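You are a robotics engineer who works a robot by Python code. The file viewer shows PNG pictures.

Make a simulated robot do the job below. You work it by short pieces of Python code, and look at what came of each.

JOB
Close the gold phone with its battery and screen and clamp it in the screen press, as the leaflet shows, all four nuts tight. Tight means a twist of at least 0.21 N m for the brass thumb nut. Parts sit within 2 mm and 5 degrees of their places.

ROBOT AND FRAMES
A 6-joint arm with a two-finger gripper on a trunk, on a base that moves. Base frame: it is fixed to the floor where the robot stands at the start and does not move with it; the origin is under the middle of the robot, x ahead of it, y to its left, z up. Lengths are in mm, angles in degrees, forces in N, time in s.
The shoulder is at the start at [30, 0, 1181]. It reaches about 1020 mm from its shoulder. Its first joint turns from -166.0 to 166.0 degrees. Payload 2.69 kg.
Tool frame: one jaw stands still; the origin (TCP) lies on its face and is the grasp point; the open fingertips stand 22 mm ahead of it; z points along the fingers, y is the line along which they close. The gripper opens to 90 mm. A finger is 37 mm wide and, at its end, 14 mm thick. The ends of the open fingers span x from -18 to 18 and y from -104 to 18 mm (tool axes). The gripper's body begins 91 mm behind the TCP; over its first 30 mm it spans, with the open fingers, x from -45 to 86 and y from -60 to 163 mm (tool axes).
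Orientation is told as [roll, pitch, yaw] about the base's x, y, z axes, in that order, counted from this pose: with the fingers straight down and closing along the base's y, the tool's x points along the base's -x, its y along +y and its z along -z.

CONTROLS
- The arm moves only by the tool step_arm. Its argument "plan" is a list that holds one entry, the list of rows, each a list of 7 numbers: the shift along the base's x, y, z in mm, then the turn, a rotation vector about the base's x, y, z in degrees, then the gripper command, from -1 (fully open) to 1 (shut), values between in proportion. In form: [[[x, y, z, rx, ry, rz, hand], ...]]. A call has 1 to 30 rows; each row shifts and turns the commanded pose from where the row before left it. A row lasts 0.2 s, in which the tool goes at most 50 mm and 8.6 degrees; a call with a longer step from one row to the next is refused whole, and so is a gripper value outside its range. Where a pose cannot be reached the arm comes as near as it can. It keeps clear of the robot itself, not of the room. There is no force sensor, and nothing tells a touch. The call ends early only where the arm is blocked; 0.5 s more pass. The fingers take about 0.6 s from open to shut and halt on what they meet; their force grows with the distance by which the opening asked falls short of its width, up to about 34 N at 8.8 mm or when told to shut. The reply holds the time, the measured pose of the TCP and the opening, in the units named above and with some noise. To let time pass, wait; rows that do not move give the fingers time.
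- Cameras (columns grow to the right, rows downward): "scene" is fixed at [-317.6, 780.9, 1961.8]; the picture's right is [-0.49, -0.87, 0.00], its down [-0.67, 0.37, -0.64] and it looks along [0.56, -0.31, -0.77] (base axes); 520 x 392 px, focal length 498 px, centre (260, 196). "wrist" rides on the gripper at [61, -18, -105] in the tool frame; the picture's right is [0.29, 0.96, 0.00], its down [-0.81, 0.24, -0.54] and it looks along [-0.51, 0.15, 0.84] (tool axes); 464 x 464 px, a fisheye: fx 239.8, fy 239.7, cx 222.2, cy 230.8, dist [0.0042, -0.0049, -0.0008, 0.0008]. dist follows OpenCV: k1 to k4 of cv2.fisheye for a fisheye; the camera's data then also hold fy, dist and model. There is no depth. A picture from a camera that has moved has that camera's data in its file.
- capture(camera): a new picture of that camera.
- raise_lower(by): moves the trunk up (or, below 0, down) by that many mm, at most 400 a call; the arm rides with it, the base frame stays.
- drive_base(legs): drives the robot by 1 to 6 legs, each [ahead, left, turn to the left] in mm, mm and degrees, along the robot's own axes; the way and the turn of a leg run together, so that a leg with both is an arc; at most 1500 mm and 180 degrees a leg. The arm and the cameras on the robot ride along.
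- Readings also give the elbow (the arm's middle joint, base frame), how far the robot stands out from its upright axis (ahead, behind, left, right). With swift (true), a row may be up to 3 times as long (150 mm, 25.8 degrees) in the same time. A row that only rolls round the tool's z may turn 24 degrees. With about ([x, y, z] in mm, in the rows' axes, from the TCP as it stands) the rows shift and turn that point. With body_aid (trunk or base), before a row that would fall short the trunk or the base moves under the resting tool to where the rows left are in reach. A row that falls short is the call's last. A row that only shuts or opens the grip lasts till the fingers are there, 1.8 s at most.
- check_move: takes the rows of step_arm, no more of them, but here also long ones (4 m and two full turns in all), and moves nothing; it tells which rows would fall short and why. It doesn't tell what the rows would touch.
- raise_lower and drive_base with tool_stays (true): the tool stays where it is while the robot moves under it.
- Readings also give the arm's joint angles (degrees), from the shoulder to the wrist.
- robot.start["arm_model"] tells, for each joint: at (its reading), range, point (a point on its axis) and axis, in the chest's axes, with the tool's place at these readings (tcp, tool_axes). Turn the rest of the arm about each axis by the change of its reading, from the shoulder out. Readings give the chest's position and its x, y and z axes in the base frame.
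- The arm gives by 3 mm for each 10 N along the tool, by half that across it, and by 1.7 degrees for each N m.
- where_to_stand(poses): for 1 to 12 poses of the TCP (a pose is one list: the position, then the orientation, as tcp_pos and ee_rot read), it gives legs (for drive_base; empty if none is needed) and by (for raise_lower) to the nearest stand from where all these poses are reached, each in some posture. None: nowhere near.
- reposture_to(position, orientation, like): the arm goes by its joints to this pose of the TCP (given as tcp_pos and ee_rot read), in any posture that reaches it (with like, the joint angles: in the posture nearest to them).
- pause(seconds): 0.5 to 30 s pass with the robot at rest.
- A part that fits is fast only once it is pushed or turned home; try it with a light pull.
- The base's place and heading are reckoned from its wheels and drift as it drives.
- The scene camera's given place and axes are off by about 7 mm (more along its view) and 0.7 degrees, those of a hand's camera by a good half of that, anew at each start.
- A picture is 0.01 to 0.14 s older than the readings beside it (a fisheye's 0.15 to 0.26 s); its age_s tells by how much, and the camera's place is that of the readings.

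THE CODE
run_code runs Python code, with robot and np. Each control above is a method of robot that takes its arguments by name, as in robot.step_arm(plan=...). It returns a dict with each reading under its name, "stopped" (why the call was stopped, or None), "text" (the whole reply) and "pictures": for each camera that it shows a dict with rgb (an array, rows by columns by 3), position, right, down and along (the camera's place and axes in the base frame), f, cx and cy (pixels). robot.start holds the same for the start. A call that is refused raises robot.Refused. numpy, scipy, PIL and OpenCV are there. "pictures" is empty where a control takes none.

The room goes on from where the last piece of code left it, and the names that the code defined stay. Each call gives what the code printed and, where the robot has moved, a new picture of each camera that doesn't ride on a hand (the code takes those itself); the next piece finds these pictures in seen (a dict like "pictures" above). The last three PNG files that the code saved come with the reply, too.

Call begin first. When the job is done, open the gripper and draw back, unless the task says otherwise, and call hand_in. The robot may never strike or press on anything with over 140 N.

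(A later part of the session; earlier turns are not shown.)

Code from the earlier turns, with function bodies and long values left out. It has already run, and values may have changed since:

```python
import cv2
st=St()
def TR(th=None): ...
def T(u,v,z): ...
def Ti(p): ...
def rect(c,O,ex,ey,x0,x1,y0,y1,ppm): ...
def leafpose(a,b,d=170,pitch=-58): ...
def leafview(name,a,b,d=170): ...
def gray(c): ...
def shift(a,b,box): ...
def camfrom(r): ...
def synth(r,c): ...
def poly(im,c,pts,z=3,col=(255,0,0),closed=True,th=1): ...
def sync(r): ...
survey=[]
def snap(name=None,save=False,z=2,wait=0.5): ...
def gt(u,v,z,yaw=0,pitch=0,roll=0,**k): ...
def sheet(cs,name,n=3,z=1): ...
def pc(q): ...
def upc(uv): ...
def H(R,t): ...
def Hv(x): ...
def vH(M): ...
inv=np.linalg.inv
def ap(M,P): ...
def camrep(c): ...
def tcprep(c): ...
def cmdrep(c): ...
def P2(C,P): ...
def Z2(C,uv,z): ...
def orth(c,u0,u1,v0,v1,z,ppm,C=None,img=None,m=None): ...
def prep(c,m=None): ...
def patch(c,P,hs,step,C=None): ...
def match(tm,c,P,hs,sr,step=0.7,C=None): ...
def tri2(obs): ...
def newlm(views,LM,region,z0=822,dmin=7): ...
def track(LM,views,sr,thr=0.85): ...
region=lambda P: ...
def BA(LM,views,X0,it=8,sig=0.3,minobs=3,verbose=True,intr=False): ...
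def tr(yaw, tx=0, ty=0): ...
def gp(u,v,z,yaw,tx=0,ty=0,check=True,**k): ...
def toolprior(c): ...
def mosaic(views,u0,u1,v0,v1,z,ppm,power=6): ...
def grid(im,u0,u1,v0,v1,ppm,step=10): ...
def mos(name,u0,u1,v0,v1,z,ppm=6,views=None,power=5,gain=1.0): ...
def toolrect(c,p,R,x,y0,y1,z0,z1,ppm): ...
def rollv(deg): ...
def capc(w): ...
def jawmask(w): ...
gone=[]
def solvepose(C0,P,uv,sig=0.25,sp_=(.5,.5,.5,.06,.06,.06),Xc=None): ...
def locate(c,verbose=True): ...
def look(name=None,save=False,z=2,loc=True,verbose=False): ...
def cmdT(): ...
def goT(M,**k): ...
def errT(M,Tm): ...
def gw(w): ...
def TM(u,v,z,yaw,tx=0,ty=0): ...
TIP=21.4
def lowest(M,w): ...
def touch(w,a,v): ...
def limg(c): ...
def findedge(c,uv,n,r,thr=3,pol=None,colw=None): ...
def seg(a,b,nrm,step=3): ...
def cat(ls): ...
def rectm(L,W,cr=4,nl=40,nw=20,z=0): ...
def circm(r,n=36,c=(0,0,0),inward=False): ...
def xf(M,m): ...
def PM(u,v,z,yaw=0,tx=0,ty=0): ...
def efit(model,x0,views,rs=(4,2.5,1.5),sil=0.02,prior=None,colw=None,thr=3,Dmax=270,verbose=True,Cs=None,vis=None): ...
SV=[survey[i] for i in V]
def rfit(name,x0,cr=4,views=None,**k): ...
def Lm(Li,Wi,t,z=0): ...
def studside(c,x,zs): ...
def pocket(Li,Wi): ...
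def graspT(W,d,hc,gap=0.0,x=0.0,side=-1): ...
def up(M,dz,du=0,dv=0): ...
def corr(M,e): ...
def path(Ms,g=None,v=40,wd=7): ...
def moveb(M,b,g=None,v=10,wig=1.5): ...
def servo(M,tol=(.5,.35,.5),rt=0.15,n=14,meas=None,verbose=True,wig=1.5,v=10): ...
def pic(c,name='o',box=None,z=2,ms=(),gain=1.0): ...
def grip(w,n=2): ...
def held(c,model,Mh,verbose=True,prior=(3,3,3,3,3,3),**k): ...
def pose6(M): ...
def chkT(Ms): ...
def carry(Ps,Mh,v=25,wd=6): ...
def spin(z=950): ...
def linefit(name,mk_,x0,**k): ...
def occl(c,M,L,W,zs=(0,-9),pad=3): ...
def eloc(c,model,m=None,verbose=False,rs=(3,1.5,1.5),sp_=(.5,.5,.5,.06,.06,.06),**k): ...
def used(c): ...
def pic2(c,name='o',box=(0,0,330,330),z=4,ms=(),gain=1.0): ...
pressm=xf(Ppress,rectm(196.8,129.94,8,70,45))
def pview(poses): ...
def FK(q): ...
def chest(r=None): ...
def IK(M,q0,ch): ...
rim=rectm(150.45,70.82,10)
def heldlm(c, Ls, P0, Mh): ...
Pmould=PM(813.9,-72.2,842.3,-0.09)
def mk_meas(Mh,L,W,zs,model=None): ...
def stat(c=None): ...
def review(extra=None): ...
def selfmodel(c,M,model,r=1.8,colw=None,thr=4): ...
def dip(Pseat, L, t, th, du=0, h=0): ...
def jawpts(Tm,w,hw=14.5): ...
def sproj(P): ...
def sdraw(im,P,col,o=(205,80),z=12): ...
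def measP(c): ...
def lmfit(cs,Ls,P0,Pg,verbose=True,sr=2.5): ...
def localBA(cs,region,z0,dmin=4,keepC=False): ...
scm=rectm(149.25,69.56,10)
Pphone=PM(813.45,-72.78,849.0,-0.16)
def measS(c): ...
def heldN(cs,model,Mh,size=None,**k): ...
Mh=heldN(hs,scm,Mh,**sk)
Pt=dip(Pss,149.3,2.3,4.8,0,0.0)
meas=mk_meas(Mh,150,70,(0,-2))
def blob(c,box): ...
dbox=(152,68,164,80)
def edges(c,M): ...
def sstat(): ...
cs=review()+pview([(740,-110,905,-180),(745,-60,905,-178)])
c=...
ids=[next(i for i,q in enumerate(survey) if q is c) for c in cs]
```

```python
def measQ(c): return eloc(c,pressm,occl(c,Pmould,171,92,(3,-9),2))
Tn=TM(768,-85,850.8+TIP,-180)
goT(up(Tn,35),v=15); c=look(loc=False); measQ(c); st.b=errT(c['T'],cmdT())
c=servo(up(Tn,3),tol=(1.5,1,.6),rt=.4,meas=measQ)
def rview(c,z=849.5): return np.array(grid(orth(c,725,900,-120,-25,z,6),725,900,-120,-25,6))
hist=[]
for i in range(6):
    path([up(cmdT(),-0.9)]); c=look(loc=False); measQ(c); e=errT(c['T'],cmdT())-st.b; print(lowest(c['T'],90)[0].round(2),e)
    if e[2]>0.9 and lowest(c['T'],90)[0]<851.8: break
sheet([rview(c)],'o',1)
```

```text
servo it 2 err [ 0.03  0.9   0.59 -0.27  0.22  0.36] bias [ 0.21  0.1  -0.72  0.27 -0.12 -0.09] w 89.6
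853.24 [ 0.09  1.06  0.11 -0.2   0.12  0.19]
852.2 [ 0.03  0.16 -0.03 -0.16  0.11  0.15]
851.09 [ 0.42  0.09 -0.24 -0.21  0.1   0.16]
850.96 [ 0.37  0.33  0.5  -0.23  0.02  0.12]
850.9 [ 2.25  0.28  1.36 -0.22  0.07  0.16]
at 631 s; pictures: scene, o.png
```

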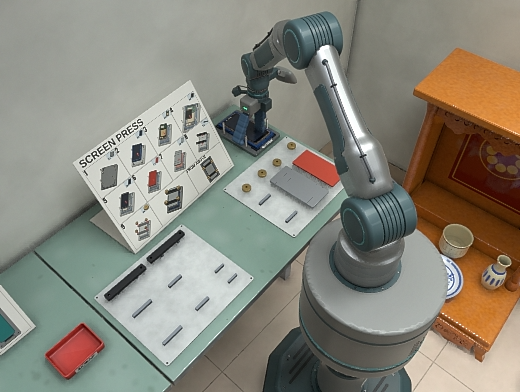

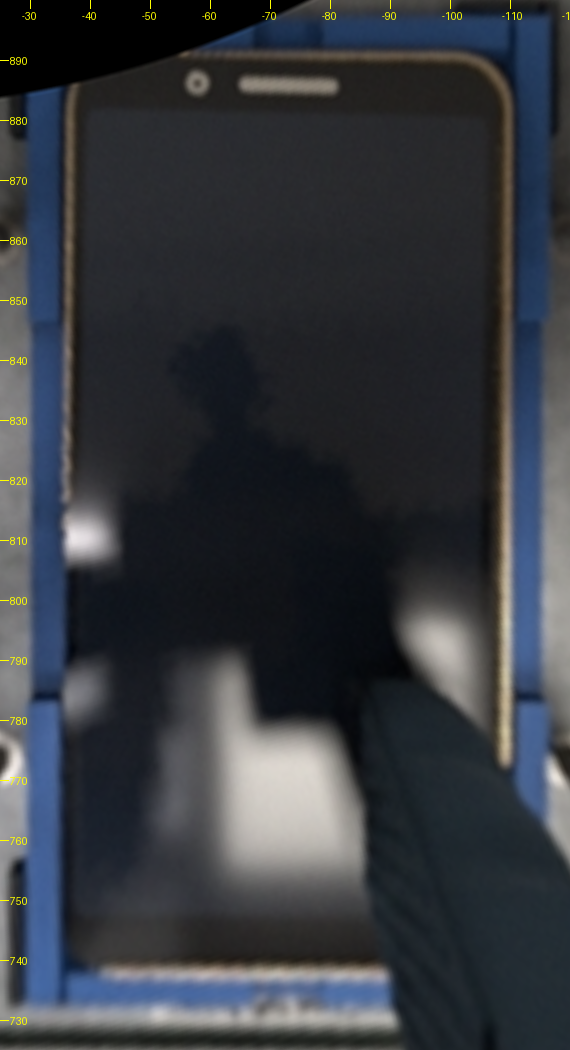

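```python
def about(P,deg): return H(np.eye(3),P)@PM(0,0,0,deg)@H(np.eye(3),-np.array(P,float))
outs=[]
for i in range(3):
    path([about([885,-73,0],0.48)@cmdT()]); c=look(loc=False); measQ(c); print(lowest(c['T'],90)[0].round(2),errT(c['T'],Tn),errT(c['T'],cmdT())-st.b); outs.append(rview(c))
sheet(outs,'o',3)
```

```text
850.86 [ 0.56  0.66  0.13 -0.34  0.21  0.36] [ 0.44  1.19  1.33 -0.2   0.1  -0.3 ]
850.93 [ 0.71 -0.49  0.18 -0.23  0.14  1.22] [ 0.48  1.02  1.38 -0.09  0.04  0.08]
850.69 [ 0.83 -2.13 -0.07 -0.16  0.14  1.77] [ 0.48  0.36  1.13 -0.02  0.04  0.15]
at 634 s; pictures: scene, o.png
```

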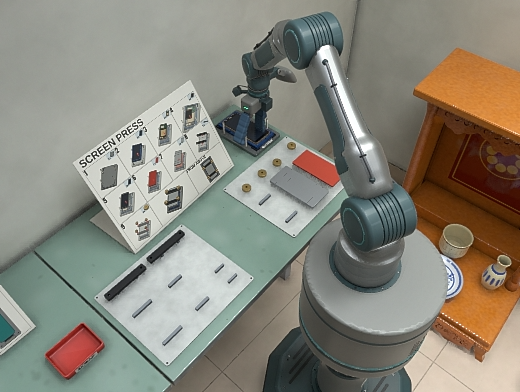

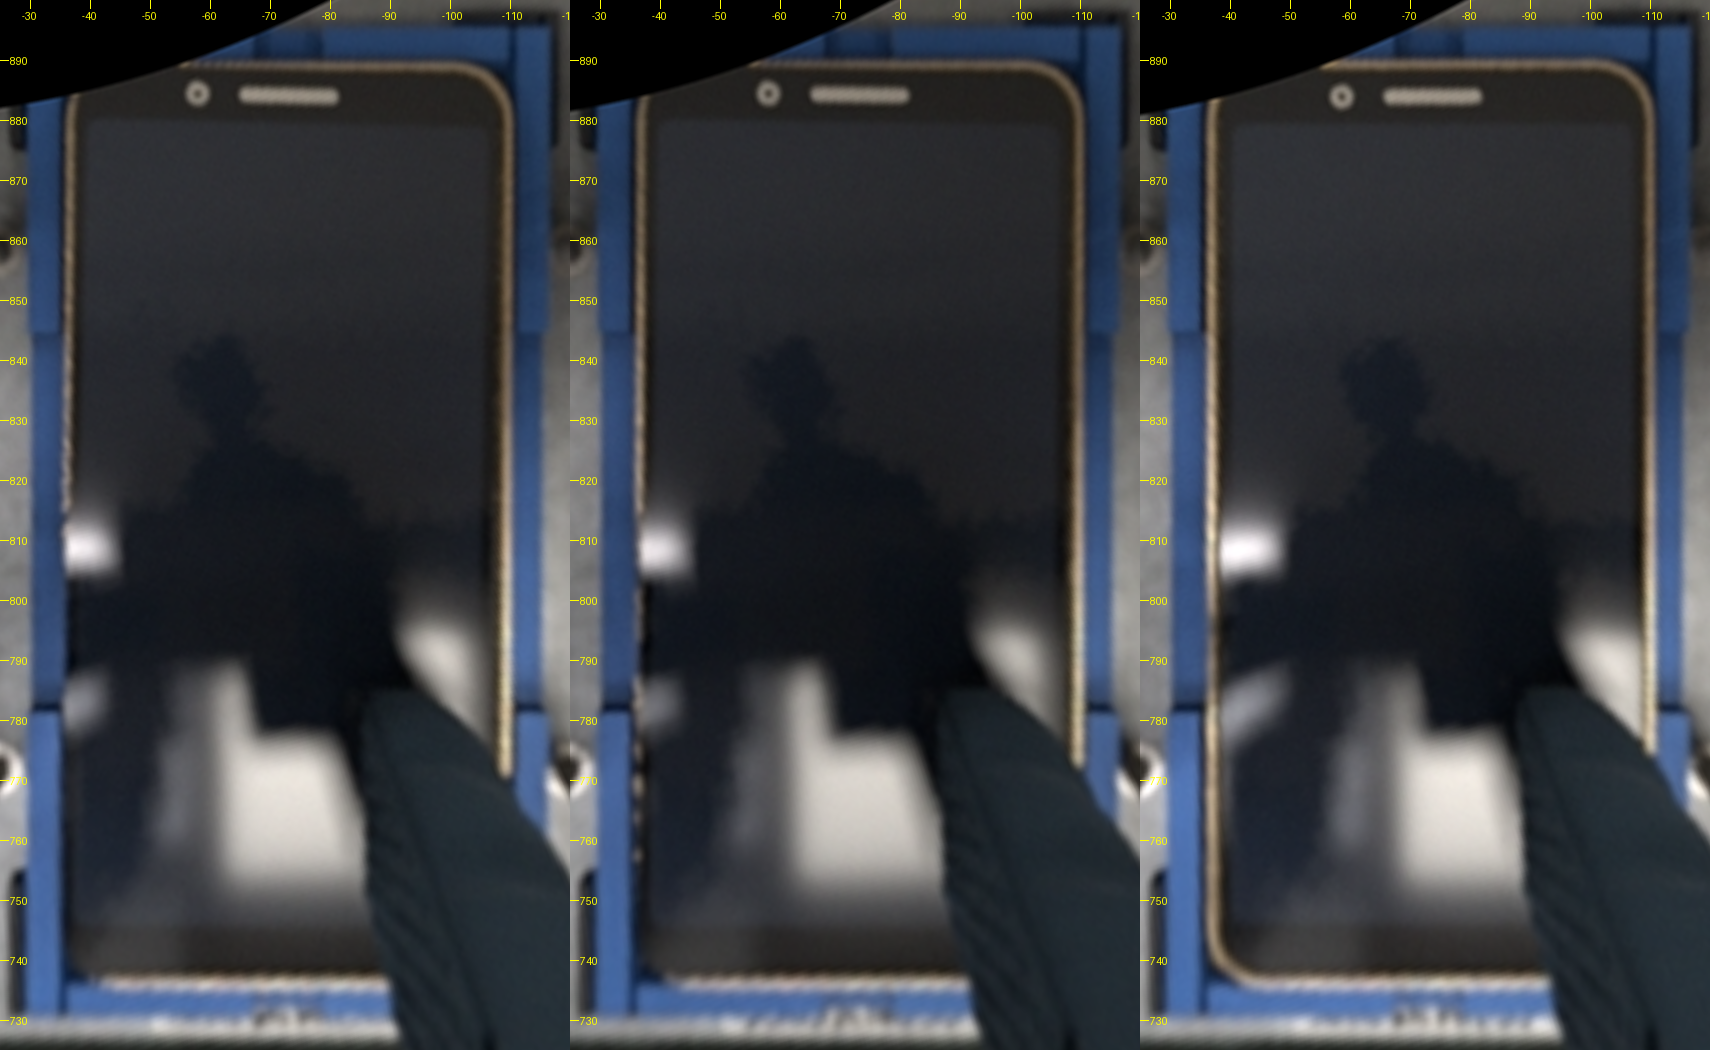

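```python
path([up(cmdT(),6)],v=3); path([up(cmdT(),45)],v=15); grip(0,3)
def probe(u,v,ztop,yaw=-180,over=2.5,meas=measQ,clear=40):
    Tn=TM(u,v,ztop+TIP,yaw)
    moveb(up(Tn,clear),st.b,v=20); moveb(up(Tn,4),st.b,v=10); c=look(loc=False); meas(c); st.b=errT(c['T'],cmdT())
    moveb(up(Tn,-over),st.b,v=1.5); c=look(loc=False); meas(c)
    print('probe',u,v,'tip z',ap(c['T'],[[18,0,TIP],[-18,0,TIP]])[:,2],'push',(errT(c['T'],cmdT())-st.b)[2].round(1),'sd',efit.sd[:3])
    path([up(cmdT(),over+4)],v=3); path([up(cmdT(),clear)],v=15); return c
for u,v in [(800,-55),(800,-95),(835,-55),(835,-95),(770,-72)]: c=probe(u,v,850.4)
grip(90,3)
cs=review()+pview([(740,-110,905,-180),(745,-60,905,-178)])
for c in cs[3:]: eloc(c,pressm,occl(c,Pmould,171,90,(3,-9),2),True)
ids=[next(i for i,q in enumerate(survey) if q is c) for c in cs]
mos('o',722,905,-125,-20,849.8,7,ids,3,1.3)
xo=efit(lambda x: xf(PM(x[0],x[1],849.2,x[2]),rectm(x[3],x[4],10)),[813.3,-73.2,-.12,155.6,75.1],cs,colw=(-.7,-.3,.2),rs=(1.5,1.2,1.2))
```

```text
probe 800 -55 tip z [850.66 850.69] push 2.8 sd [0.05 0.05 0.07]
probe 800 -95 tip z [850.58 850.64] push 2.7 sd [0.05 0.05 0.06]
probe 835 -55 tip z [850.8  850.63] push 2.8 sd [0.04 0.05 0.07]
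probe 835 -95 tip z [850.58 850.55] push 2.7 sd [0.04 0.05 0.06]
probe 770 -72 tip z [850.76 850.75] push 2.9 sd [0.08 0.05 0.06]
  eloc d [ 0.05  0.21  0.02  0.01 -0.01 -0.01] n 143 mad 0.09 sd [0.07 0.07 0.08 0.04 0.03 0.03]
  eloc d [-0.09 -0.05 -0.33 -0.01 -0.05 -0.05] n 159 mad 0.13 sd [0.09 0.07 0.06 0.04 0.03 0.02]
  eloc d [0.02 0.08 0.24 0.02 0.   0.09] n 84 mad 0.11 sd [0.09 0.15 0.14 0.04 0.04 0.03]
  eloc d [ 0.34  0.41 -0.29 -0.    0.04  0.03] n 147 mad 0.10 sd [0.09 0.07 0.08 0.04 0.04 0.02]
  eloc d [-0.47  0.24  1.17 -0.03 -0.07  0.06] n 149 mad 0.14 sd [0.09 0.07 0.07 0.04 0.04 0.02]
[813.96 -73.57  -0.02 155.78  75.41] n 505 views 5 mad 0.16 sd [0.02 0.01 0.02 0.04 0.02]
at 678 s; pictures: scene, o.png
```

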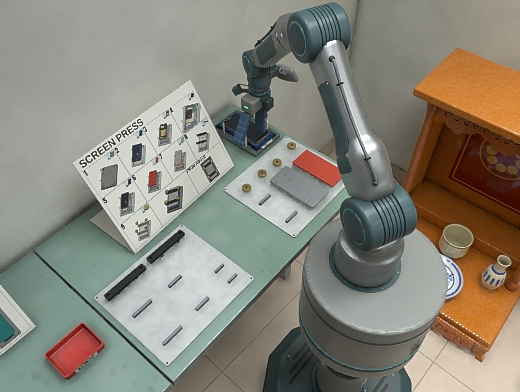

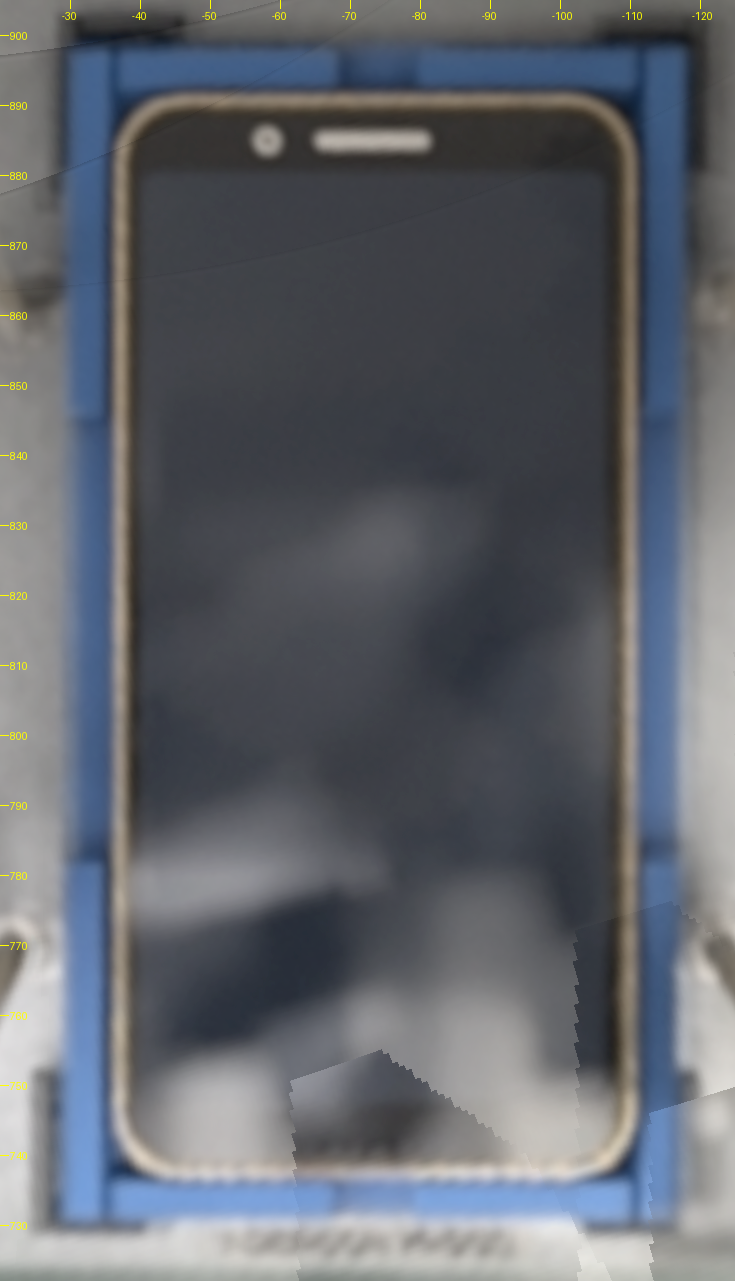

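```python
Ppad=PM(527.41,-91.57,837.56,179.68)
Gd,a,wq=graspT(75.6,4,0.8,gap=0.5); print(a,wq)
Tg=Ppad@Gd
padm=rectm(155.61,75.62,4); dk=dict(rs=(3,1.5,1.2),colw=(-.7,.7,.3))
gp(680,-80,950,-180); gp(600,-60,950,-90); gp(540,-50,920,-10); grip(82)
chkT([up(Tg,30),Tg]); path([up(Tg,30)],v=20,wd=5); c=look(verbose=True); print(c['q']); st.b=errT(c['T'],cmdT())
def measS(c): return eloc(c,xf(Ppad,padm),**dk)
c=servo(up(Tg,9,0,.5),tol=(1,.6,.8),rt=0.4,meas=measS)
print(toolprior(c)[:3,3]-c['T'][:3,3])
pic2(c,z=3)
```

```text
10.801635111721115 73.9076908692841
  loc n 5 med 0.05 dx [-0.24  0.44 -0.04]
[40.4, 29.5, 0.0, 126.9, 15.9, 31.3, -54.5]
servo it 2 err [ 0.13 -0.05  0.2  -0.09 -0.06 -0.15] bias [-0.43  1.42 -1.2  -0.14 -0.09 -0.33] w 81.6
[ 0.05 -0.16  0.3 ]
at 690 s; pictures: scene, o.png
```

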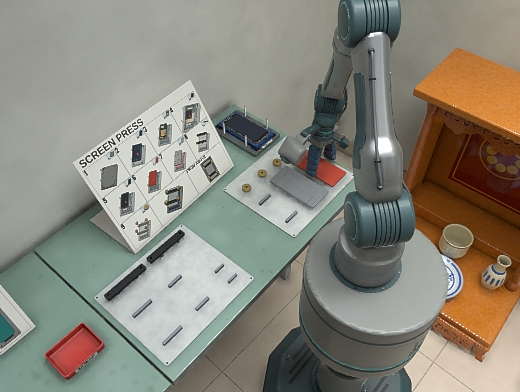

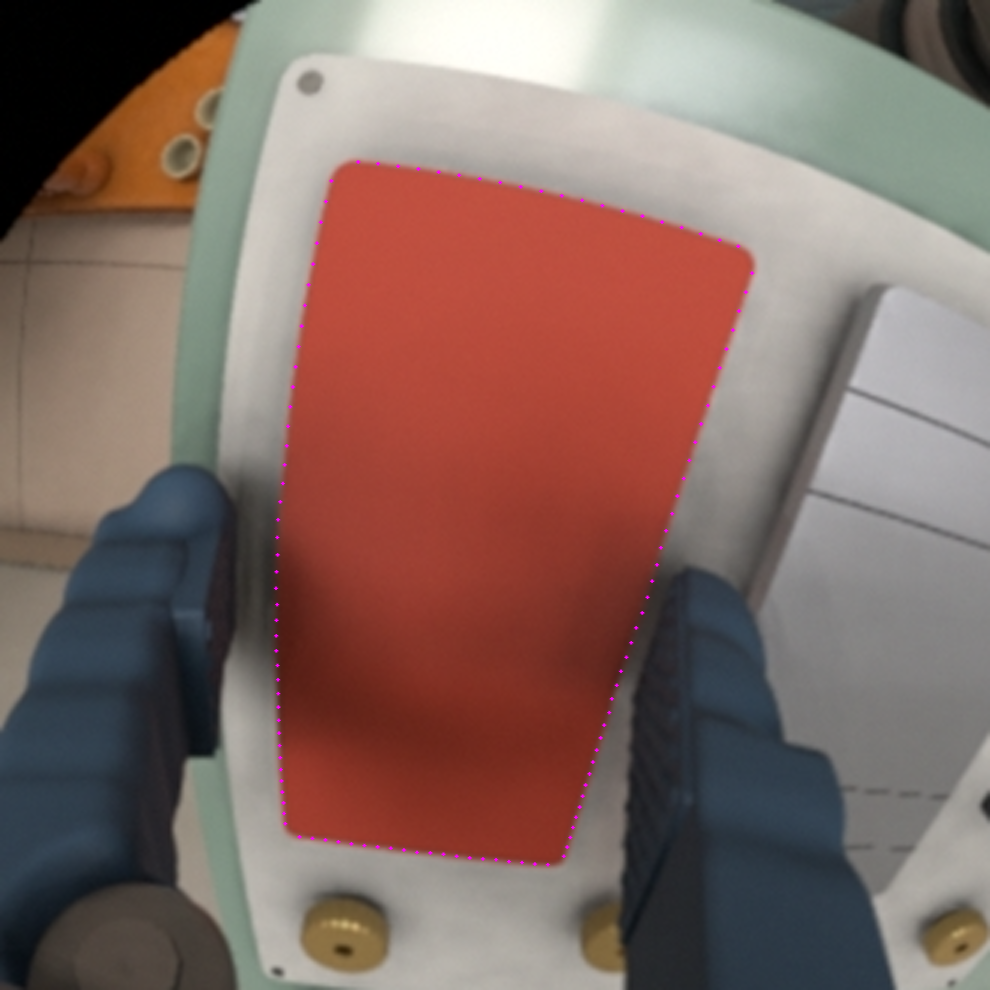

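```python
moveb(up(Tg,0.8,0,0.5),st.b,v=3); c=look(loc=False); measS(c); print(errT(c['T'],Tg)); st.b=st.b+0.5*(errT(c['T'],cmdT())-st.b)
c=servo(Tg,tol=(.8,.5,.45),rt=0.35,n=12,meas=measS); print(lowest(c['T'],74))
Mh=held(c,padm,inv(c['T'])@Ppad,**dk); gone.append((445,612,-135,-48))
grip(74); c=look(loc=False); Mh=held(c,padm,Mh,**dk); print(c['w'])
grip(70); c=look(loc=False); Mh=held(c,padm,Mh,**dk); print(c['w'])
path([up(cmdT(),14)],v=4); c=look(loc=False); Mh=held(c,padm,Mh,**dk); print(c['w'],pose6(c['T']@Mh))
print('tool in part',pose6(inv(Mh)),lowest(inv(Mh),c['w']))
assert (c['T']@Mh)[2,3]>847
carry([PM(530,-90,900,180),PM(580,-70,950,135),PM(610,-60,950,45),PM(680,-72,950,0),PM(813.9,-73.1,915)],Mh)
c=look(loc=False); st.b=errT(c['T'],cmdT()); Mh=held(c,padm,Mh,**dk)
Pt=PM(813.9,-73.15,855.05,-0.06)
moveb(up(Pt,30)@inv(Mh),st.b); moveb(up(Pt,6)@inv(Mh),st.b,v=6)
meas=mk_meas(Mh,156,76,(0,-4)); c=look(loc=False); meas(c); st.b=errT(c['T'],cmdT())
c=servo(up(Pt,2.2,0,-0.2)@inv(Mh),tol=(.4,.4,.6),rt=0.25,meas=meas,n=20); held(c,padm,Mh,**dk)
pic2(c,z=3)
```

```text
[ 0.53  0.46  0.86  0.   -0.07  0.36]
servo it 1 err [ 0.73  0.41 -0.42 -0.02  0.05 -0.12] bias [ 0.2   1.61 -1.38 -0.15 -0.09 -0.21] w 81.6
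(np.float64(833.1237539165251), np.float64(828.38126559645))
  held d [-0.03 -0.04  0.07  0.17 -0.13  0.01] n 104 mad 0.10 sd [0.03 0.04 0.05 0.16 0.05 0.02]
  held d [-0.44 -0.88  0.23 -0.    0.08 -0.01] n 90 mad 0.09 sd [0.03 0.04 0.05 0.16 0.05 0.03]
75.0
  held d [-0.01 -0.31 -0.01 -0.11  0.01 -0.01] n 89 mad 0.08 sd [0.03 0.04 0.05 0.16 0.05 0.03]
74.0
  held d [-0.02 -0.08  0.01  0.27  0.02 -0.  ] n 89 mad 0.09 sd [0.03 0.04 0.05 0.17 0.05 0.03]
74.0 [526.56 -90.1  852.22   0.13  -0.12 179.71]
tool in part [ -0.22 -34.05  16.51 168.89  -0.03  -0.11] (np.float64(-4.4947565626297425), np.float64(-9.7366790878335))
  held d [ 0.05  0.09 -0.09 -0.32  0.05 -0.06] n 89 mad 0.19 sd [0.04 0.05 0.06 0.18 0.05 0.03]
servo it 8 err [ 0.32 -0.27  0.07 -0.14 -0.01 -0.09] bias [ 1.62  0.52 -2.39  0.27 -0.18 -0.24] w 74.0
  held d [ 1.09  0.04  1.09  0.08 -0.08 -0.06] n 88 mad 0.15 sd [0.03 0.04 0.06 0.16 0.05 0.03]
at 719 s; pictures: scene, o.png
```

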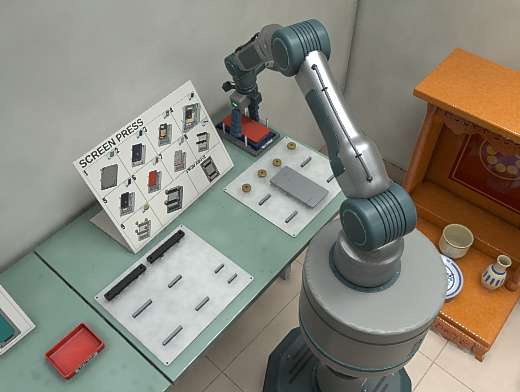

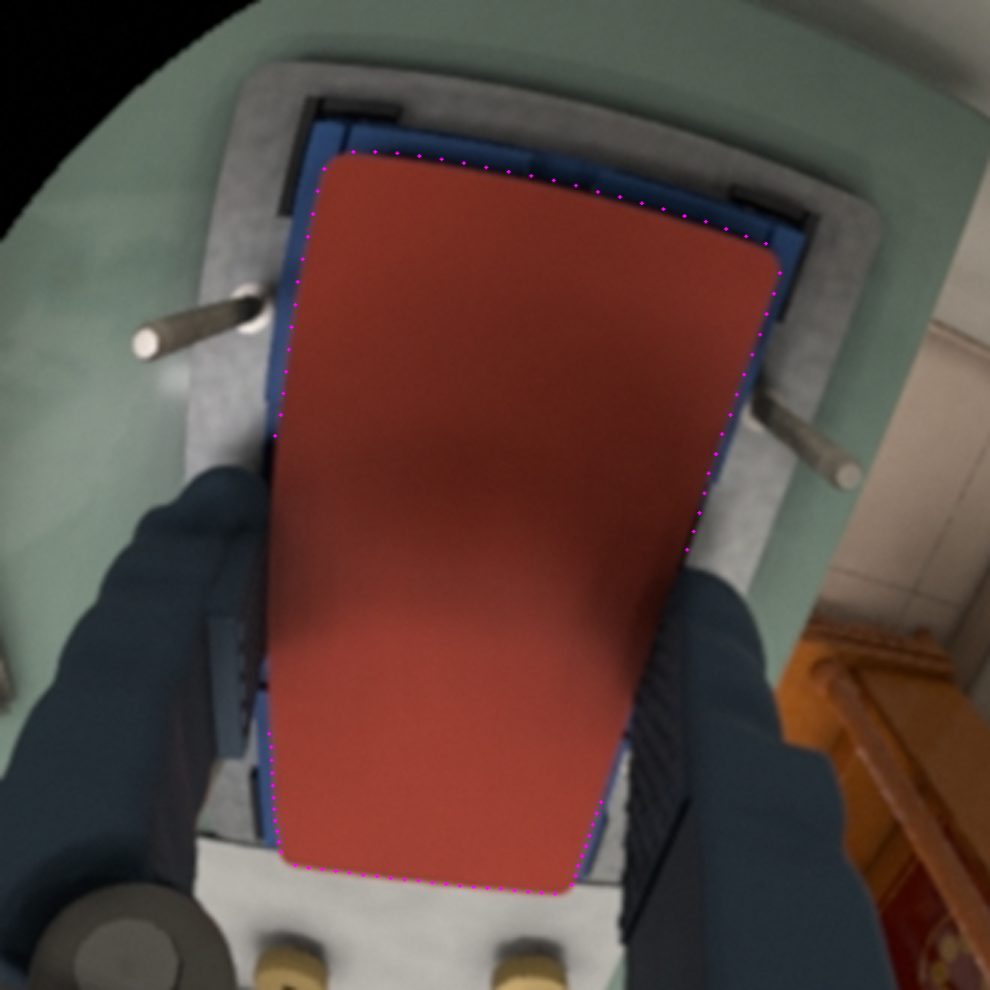

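```python
dk=dict(rs=(3,1.5,1.2),colw=(-1,.6,.4))
held(c,padm,Mh,**dk)
def setdown(Pt,Mh,meas,tol=0.5,dv=-0.2,n=6,lift=1.5):
    for i in range(n):
        moveb(up(Pt,-0.3,0,dv)@inv(Mh),st.b,v=2); c=look(loc=False); meas(c); e=errT(c['T']@Mh,up(Pt,0,0,dv)); print('down',e)
        if abs(e[:2]).max()<tol and e[2]<0.8 and abs(e[5])<0.4: break
        st.b[[0,1,5]]+=0.5*e[[0,1,5]]
        if e[2]>0.8: st.b[2]+=0.5*e[2]
        moveb(up(Pt,lift,0,dv)@inv(Mh),st.b,v=2)
    return c
c=setdown(Pt,Mh,meas)
grip(81,3); c=look(loc=False); meas(c); M2=held(c,padm,Mh,**dk); print(errT(c['T']@M2,Pt))
path([up(cmdT(),0.3,0,-1.2),up(cmdT(),14,0,-1.2)],v=4); path([up(cmdT(),50)],v=15); grip(90)
cs=review((Pt,156,76,(0,-4),2))
xp=efit(lambda x: xf(PM(*x),padm),[813.9,-73.15,855,0],cs,**dk)
pic(cs[0],'o',(0,0,330,330),3)
```

```text
held d [ 0.91  0.07  1.08  0.1  -0.24 -0.05] n 88 mad 0.14 sd [0.03 0.04 0.06 0.16 0.05 0.03]
down [-0.28 -0.42  0.04 -0.02  0.01 -0.17]
  held d [ 1.08  0.75  1.68  0.01 -0.34  0.11] n 103 mad 0.17 sd [0.03 0.04 0.05 0.16 0.05 0.03]
[ 0.16  0.71  1.07  0.05 -0.29  0.47]
  eloc d [ 1.16  0.09 -0.43  0.02  0.02  0.02] n 144 mad 0.09 sd [0.07 0.07 0.08 0.04 0.03 0.03]
  eloc d [ 0.33 -0.08  0.1  -0.01 -0.03 -0.07] n 169 mad 0.13 sd [0.08 0.07 0.05 0.04 0.03 0.02]
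  eloc d [ 1.25  0.71 -0.82  0.07  0.08  0.01] n 100 mad 0.11 sd [0.09 0.09 0.12 0.04 0.04 0.03]
[814.11 -72.71 856.28   0.47] n 295 views 3 mad 0.32 sd [0.02 0.02 0.05 0.03]
at 729 s; pictures: scene, o.png
```

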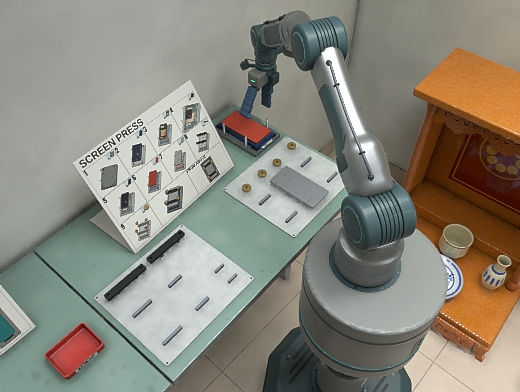

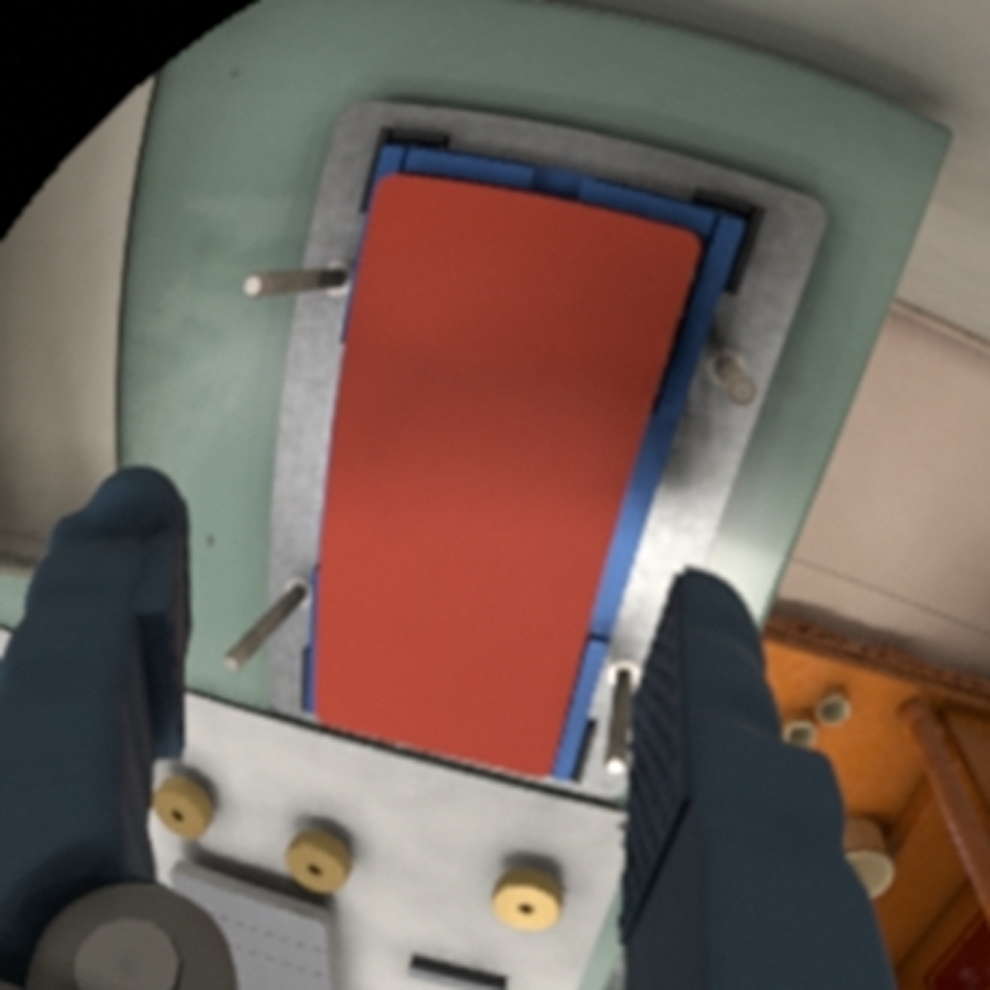

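```python
def huefit(cs,fn,model,x0,**k):
    cc=[]
    for c in cs:
        d=dict(c); d['lg']=np.repeat(cv2.GaussianBlur(fn(c['rgb'].astype(np.float32)),(0,0),0.5)[...,None],3,2); cc.append(d)
    return efit(model,x0,cc,colw=(-.33,-.33,-.33),**k)
red=lambda a: a[...,0]-(a[...,1]+a[...,2])/2
huefit([q for q in SV if abs(q['C'][1,3]+91)<140],red,lambda x: xf(PM(*x[:4]),rectm(x[4],x[5],4)),[527.4,-91.6,837.5,-.3,155.6,75.6],rs=(3,1.5,1.2))
xp=huefit(cs,red,lambda x: xf(PM(x[0],x[1],855.05,x[2]),rectm(x[3],x[4],4)),[813.9,-73.15,0,155.6,75.6],rs=(3,1.5,1.2))
xp=huefit(cs,red,lambda x: xf(PM(*x[:4]),rectm(x[4],x[5],4)),[813.9,-73.15,855,0,155.6,75.6],rs=(3,1.5,1.2))
ids=[next(i for i,q in enumerate(survey) if q is c) for c in cs]
mos('o',722,905,-125,-20,855.05,6,ids,3,1.3)
```

```text
[527.4  -91.57 838.01  -0.31 155.57  75.8 ] n 448 views 9 mad 0.10 sd [0.02 0.01 0.05 0.02 0.06 0.04]
[813.24 -72.54   0.5  156.86  76.38] n 307 views 3 mad 0.13 sd [0.02 0.02 0.02 0.05 0.03]
[813.26 -72.55 855.1    0.51 156.82  76.36] n 307 views 3 mad 0.12 sd [0.04 0.03 0.11 0.02 0.11 0.07]
at 729 s; pictures: o.png
```

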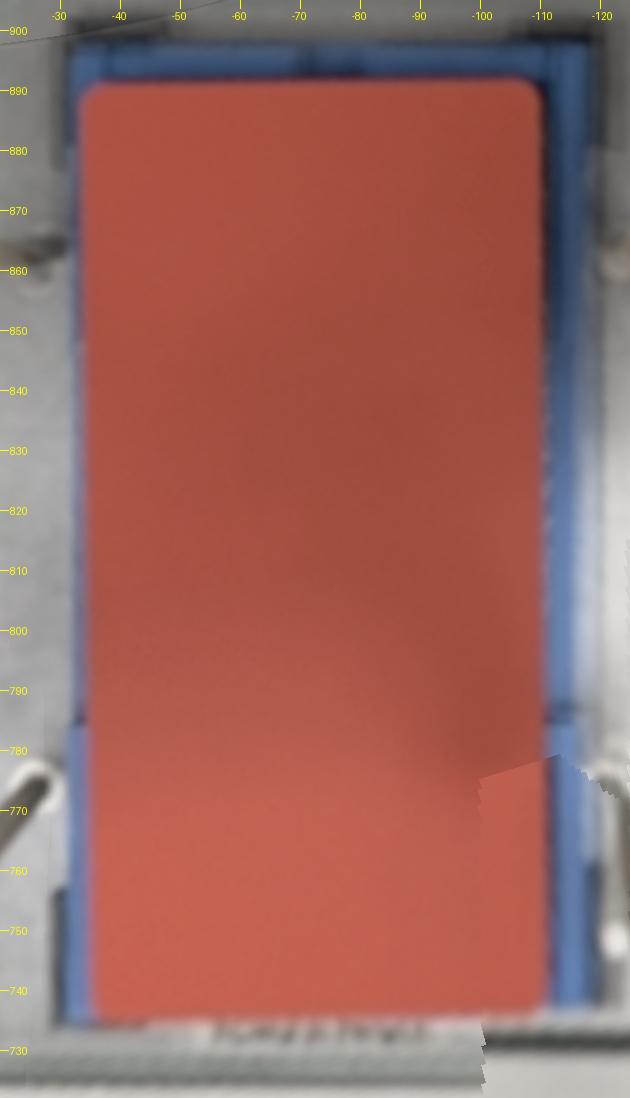

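```python
def padpose(c,Pg):
    x=huefit([c],red,lambda x: xf(PM(x[0],x[1],Pg[2,3],x[2]),rectm(x[3],x[4],4)),[Pg[0,3],Pg[1,3],pose6(Pg)[5],156.8,76.3],rs=(3,1.5,1.2),verbose=False,prior=(3,3,3,.15,.15))
    return PM(x[0],x[1],Pg[2,3],x[2])
Pc=PM(813.25,-72.55,855.05,0.5)
def measR(c): return eloc(c,pressm,occl(c,Pmould,171,92,(3,-9),2)&occl(c,Pt,166,84,(8,0),2))
grip(81); Tg=Pc@Gd
goT(up(Tg,40),v=15); goT(up(Tg,9,0,-1),v=10); c=look(loc=False); measR(c); st.b=errT(c['T'],cmdT())
servo(up(Tg,7,0,-0.7),tol=(1,.6,.8),rt=.4,meas=measR)
for k in range(3):
    Tg=Pc@Gd
    c=servo(up(Tg,0,0,-0.3),tol=(.8,.5,.5),rt=.4,meas=measR,n=8); Pc=padpose(c,Pc); print('before',errT(Pc,Pt))
    grip(74); grip(70); c=look(loc=False); measR(c); Pc=padpose(c,Pc); Mh=inv(c['T'])@Pc
    path([up(cmdT(),2.5)],v=3)
    servo(up(Pt,1.8,0,-0.5)@inv(Mh),tol=(.4,.4,.7),rt=.25,meas=measR,n=12)
    c=setdown(Pt,Mh,measR,dv=-0.5)
    grip(80,3); c=look(loc=False); measR(c); Pc=padpose(c,Pt); e=errT(Pc,Pt); print('after',e)
    if np.hypot(*e[:2])<0.65 and abs(e[5])<0.5: break
path([up(cmdT(),0.3,0,-1.2),up(cmdT(),14,0,-1.2)],v=4); path([up(cmdT(),50)],v=15); grip(90)
cs=review((Pt,156,76,(0,-4),2))
xp=huefit(cs,red,lambda x: xf(PM(*x[:4]),rectm(x[4],x[5],4)),[813.9,-73.15,855,0,155.6,75.6],rs=(3,1.5,1.2))
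```

```text
servo it 1 err [-0.95  0.27  0.09 -0.17  0.1   0.29] bias [ 1.57  0.54 -3.33  0.36 -0.02 -0.05] w 80.9
servo it 1 err [-0.19 -0.42 -0.33 -0.2   0.05  0.3 ] bias [ 1.48  0.34 -3.5   0.26  0.01  0.1 ] w 80.9
before [-0.64  0.63  0.    0.    0.    0.54]
servo it 3 err [ 0.33  0.28 -0.52  0.04 -0.01 -0.05] bias [ 2.18  0.14 -3.66  0.29 -0.    0.03] w 73.9
down [-0.78  0.3  -0.27  0.07  0.   -0.08]
down [ 0.22 -0.18 -0.12  0.05 -0.04 -0.04]
after [ 0.55 -0.19  0.    0.    0.    0.03]
  eloc d [-0.19 -0.04 -0.11  0.03  0.01 -0.01] n 146 mad 0.11 sd [0.07 0.07 0.08 0.04 0.03 0.03]
  eloc d [ 0.08  0.14  0.38 -0.01 -0.02 -0.06] n 161 mad 0.11 sd [0.08 0.07 0.05 0.04 0.03 0.02]
  eloc d [0.36 0.04 0.2  0.01 0.03 0.04] n 81 mad 0.10 sd [0.09 0.15 0.13 0.04 0.04 0.03]
[814.67 -73.33 855.13   0.02 156.51  76.42] n 307 views 3 mad 0.13 sd [0.04 0.02 0.11 0.02 0.11 0.07]
at 753 s; pictures: scene
```

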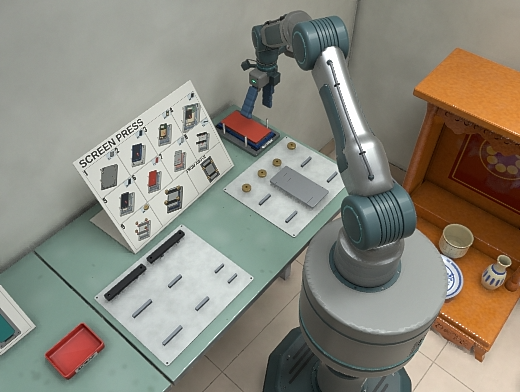

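```python
Ppl=PM(527.73,11.35,841.36,179.73)
Gl,a,wq=graspT(82.1,6.5,0.5,gap=0.5); print(a,wq)
Tg=Ppl@Gl
plm=rectm(163.78,82.07,4); lk=dict(rs=(3,1.5,1.2))
gp(680,-80,950,-180); gp(600,-20,950,-90); gp(540,50,920,-10); grip(88)
chkT([up(Tg,30),Tg]); path([up(Tg,30)],v=20,wd=5); c=look(verbose=True); print(c['q']); st.b=errT(c['T'],cmdT())
def measS(c): return eloc(c,xf(Ppl,plm),**lk)
c=servo(up(Tg,10,0,.5),tol=(1,.6,.8),rt=0.4,meas=measS)
print(toolprior(c)[:3,3]-c['T'][:3,3])
pic2(c,z=3)
```

```text
10.424660199321176 80.48308498692472
  loc n 9 med 0.15 dx [-0.42  0.96 -0.51]
[26.9, 25.0, 0.0, 137.0, 22.5, 24.2, -47.9]
servo it 1 err [-0.3   0.1   0.55 -0.27  0.2  -0.1 ] bias [ 1.87  2.06 -1.99 -0.34  0.16 -0.19] w 90.1
[ 0.4  -0.78 -0.34]
at 764 s; pictures: scene, o.png
```

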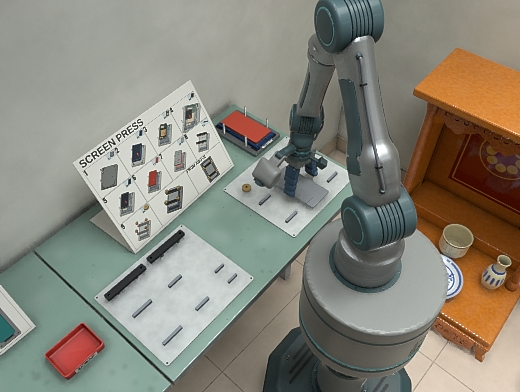

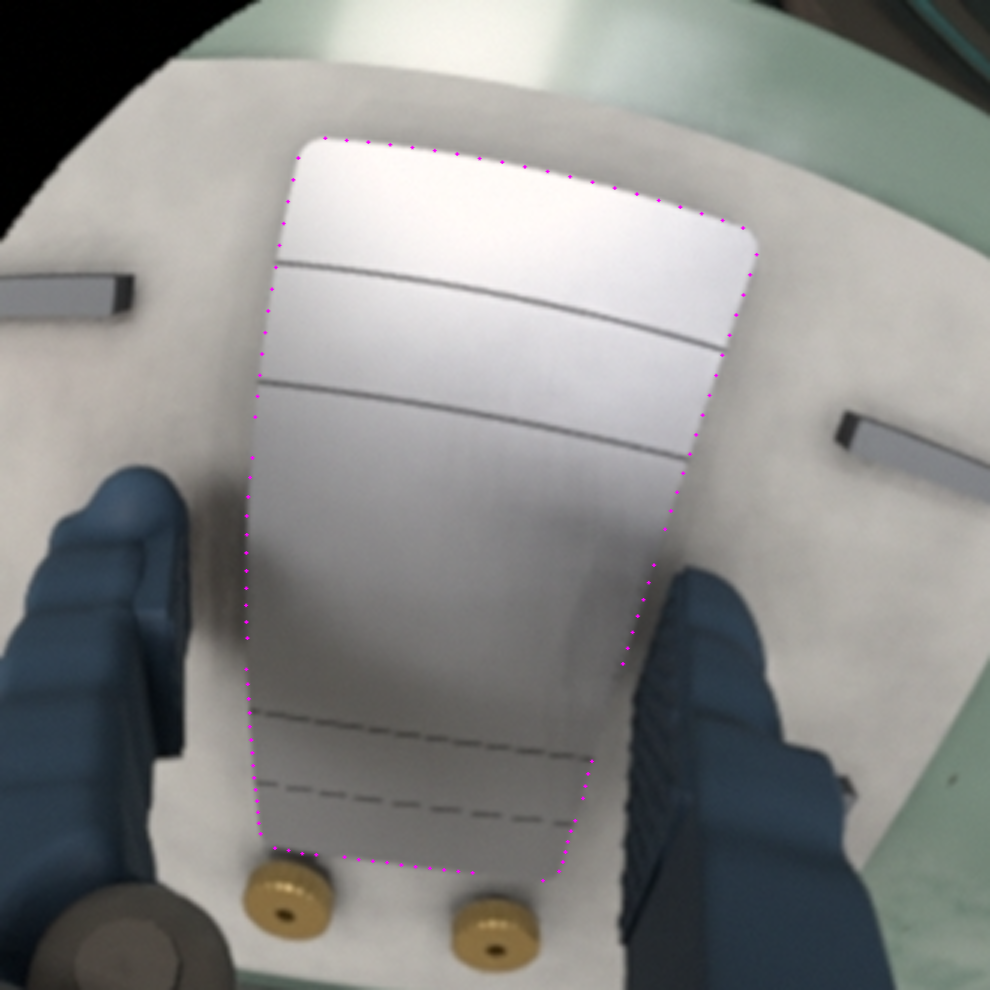

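```python
moveb(up(Tg,0.8,0,0.5),st.b,v=3); c=look(loc=False); measS(c); print(errT(c['T'],Tg)); st.b=st.b+0.5*(errT(c['T'],cmdT())-st.b)
c=servo(Tg,tol=(.8,.5,.5),rt=0.35,n=12,meas=measS); print(lowest(c['T'],81))
Mh=held(c,plm,inv(c['T'])@Ppl,**lk); gone.append((440,615,-35,58))
grip(80.5); c=look(loc=False); Mh=held(c,plm,Mh,**lk); print(c['w'])
grip(73.5); c=look(loc=False); Mh=held(c,plm,Mh,**lk); print(c['w'])
path([up(cmdT(),14)],v=4); c=look(loc=False); Mh=held(c,plm,Mh,**lk); print(c['w'],pose6(c['T']@Mh),errT(c['T'],cmdT())-st.b)
robot.pause(seconds=3); c=look(loc=False); Mh=held(c,plm,Mh,**lk)
print('tool in part',pose6(inv(Mh)),lowest(inv(Mh),c['w']))
pic2(c,z=3)
```

```text
[-1.27  0.1  -0.23  0.09 -0.14 -0.12]
servo it 2 err [-0.05  0.26  0.41  0.08  0.3   0.06] bias [ 0.87  1.98 -2.47 -0.16  0.22 -0.03] w 90.1
(np.float64(835.1788287977142), np.float64(832.6209770661715))
  held d [ 0.06 -0.16 -0.08  0.64  0.18  0.03] n 101 mad 0.15 sd [0.03 0.06 0.05 0.22 0.05 0.03]
  held d [ 0.22 -1.16 -0.12  0.16  0.06 -0.04] n 83 mad 0.15 sd [0.03 0.06 0.05 0.23 0.05 0.03]
80.7
  held d [ 0.03 -0.2  -0.   -0.09  0.01 -0.  ] n 83 mad 0.13 sd [0.03 0.06 0.05 0.23 0.05 0.03]
80.2
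  held d [ 0.06  0.15 -0.05 -0.61  0.08 -0.01] n 89 mad 0.17 sd [0.03 0.05 0.05 0.18 0.05 0.03]
80.2 [529.07  13.14 855.19   0.08   0.59 179.71] [ 1.6   0.54  0.31  0.06 -0.13  0.03]
  held d [-0.08 -0.04 -0.03  0.13 -0.02  0.01] n 88 mad 0.13 sd [0.03 0.05 0.05 0.17 0.05 0.03]
tool in part [ -0.31 -37.66  15.39 169.26  -0.59   0.07] (np.float64(-5.820505048003525), np.float64(-8.967780174159143))
at 776 s; pictures: scene, o.png
```

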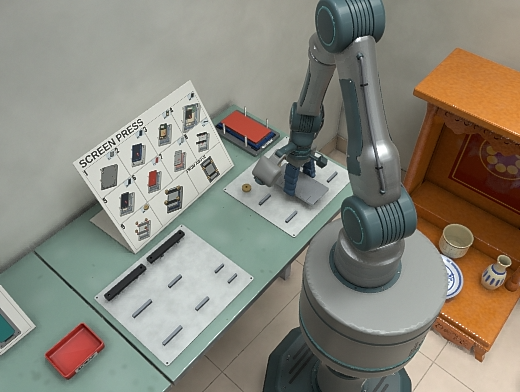

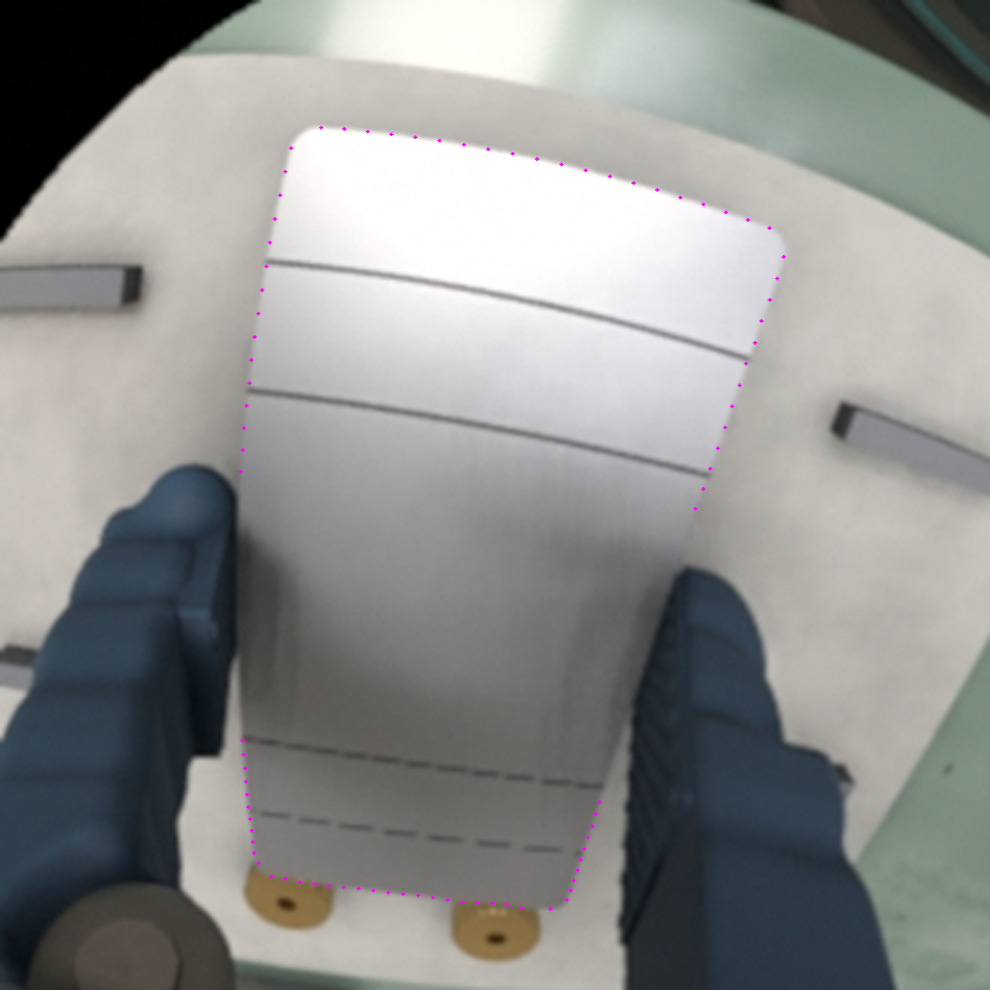

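```python
carry([PM(530,12,900,180),PM(580,-20,950,135),PM(610,-50,950,45),PM(680,-72,950,0)],Mh)
c=look(loc=False); held(c,plm,Mh,**lk)
carry([PM(814.1,-73.1,915)],Mh)
c=look(loc=False); st.b=errT(c['T'],cmdT()); M2=held(c,plm,Mh,**lk); Mh=Mh@Hv(vH(inv(Mh)@M2)/2)
Pt=PM(814.15,-73.05,863.3,-0.06)
moveb(up(Pt,25)@inv(Mh),st.b); moveb(up(Pt,6)@inv(Mh),st.b,v=6)
meas=mk_meas(Mh,164,82,(0,-8)); c=look(loc=False); meas(c); st.b=errT(c['T'],cmdT())
c=servo(up(Pt,2.2,0,-0.4)@inv(Mh),tol=(.4,.4,.6),rt=0.25,meas=meas,n=20); M2=held(c,plm,Mh,**lk)
pic2(c,z=3)
```

```text
held d [ 0.09  0.2   0.15 -0.48 -0.02 -0.07] n 84 mad 0.21 sd [0.04 0.05 0.06 0.15 0.05 0.03]
  held d [-0.03  0.02  0.29 -0.25 -0.08  0.01] n 70 mad 0.12 sd [0.03 0.06 0.06 0.21 0.06 0.03]
servo it 3 err [ 0.29 -0.1   0.14 -0.01 -0.12  0.02] bias [ 0.84  0.68 -2.89  0.43 -0.36  0.06] w 80.2
  held d [ 0.18  0.1   0.23 -0.55 -0.02 -0.01] n 76 mad 0.17 sd [0.04 0.05 0.06 0.18 0.05 0.03]
at 792 s; pictures: scene, o.png
```

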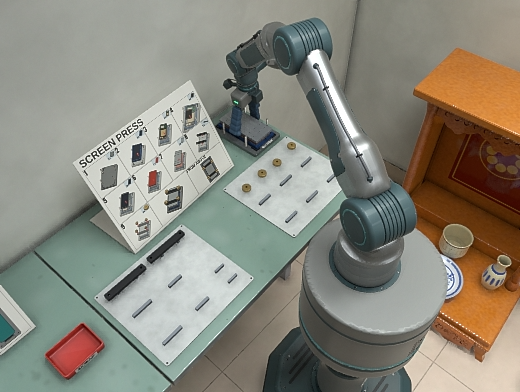

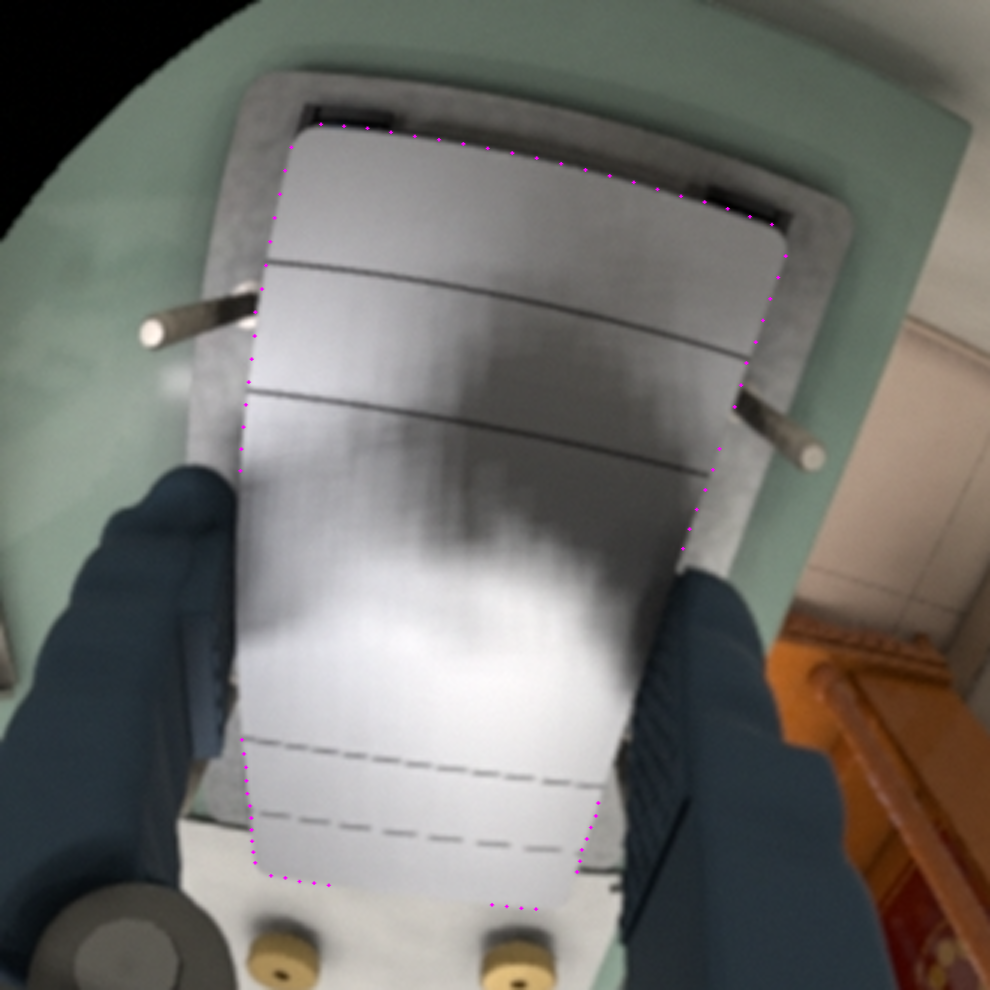

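```python
c=setdown(Pt,Mh,meas,dv=-0.4)
grip(87,3); c=look(loc=False); meas(c); M2=held(c,plm,Mh,**lk); print(errT(c['T']@M2,Pt))
path([up(cmdT(),0.3,0,-1.2),up(cmdT(),14,0,-1.2)],v=4); path([up(cmdT(),50)],v=15); grip(90)
cs=review((Pt,164,83,(0,-8),2))+pview([(740,-110,915,-180),(745,-60,915,-178)])
for c in cs[3:]: measR(c)
xp=efit(lambda x: xf(PM(*x),plm),[814,-73.1,863.3,0],cs,**lk)
xp2=efit(lambda x: xf(PM(*x[:4]),rectm(x[4],x[5],4)),[814,-73.1,863.3,0,163.8,82],cs,**lk)
ids=[next(i for i,q in enumerate(survey) if q is c) for c in cs]
mos('o',712,915,-140,-5,863.3,6,ids,3,1.0)
```

```text
down [-0.72 -0.25  0.29  0.02  0.26 -0.43]
down [ 0.71  0.09  0.45 -0.17  0.27 -0.31]
down [-0.5  -0.06  0.3  -0.09  0.23  0.15]
  held d [ 0.07  0.34  0.32 -0.23  0.04 -0.  ] n 86 mad 0.16 sd [0.03 0.05 0.06 0.19 0.06 0.03]
[-0.04  0.02  0.08 -0.31  0.35  0.14]
  eloc d [ 0.09 -0.52 -0.67  0.04  0.03 -0.02] n 147 mad 0.07 sd [0.07 0.07 0.08 0.04 0.03 0.03]
  eloc d [-1.95  0.32 -0.36  0.   -0.03  0.03] n 134 mad 0.11 sd [0.09 0.08 0.08 0.04 0.03 0.02]
  eloc d [0.63 0.   0.13 0.01 0.02 0.04] n 50 mad 0.08 sd [0.09 0.33 0.13 0.04 0.04 0.03]
[814.05 -73.16 863.5    0.08] n 395 views 5 mad 0.23 sd [0.03 0.01 0.03 0.02]
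[813.24 -73.16 862.64   0.11 165.81  82.68] n 436 views 5 mad 0.20 sd [0.03 0.01 0.06 0.02 0.08 0.04]
at 808 s; pictures: scene, o.png
```

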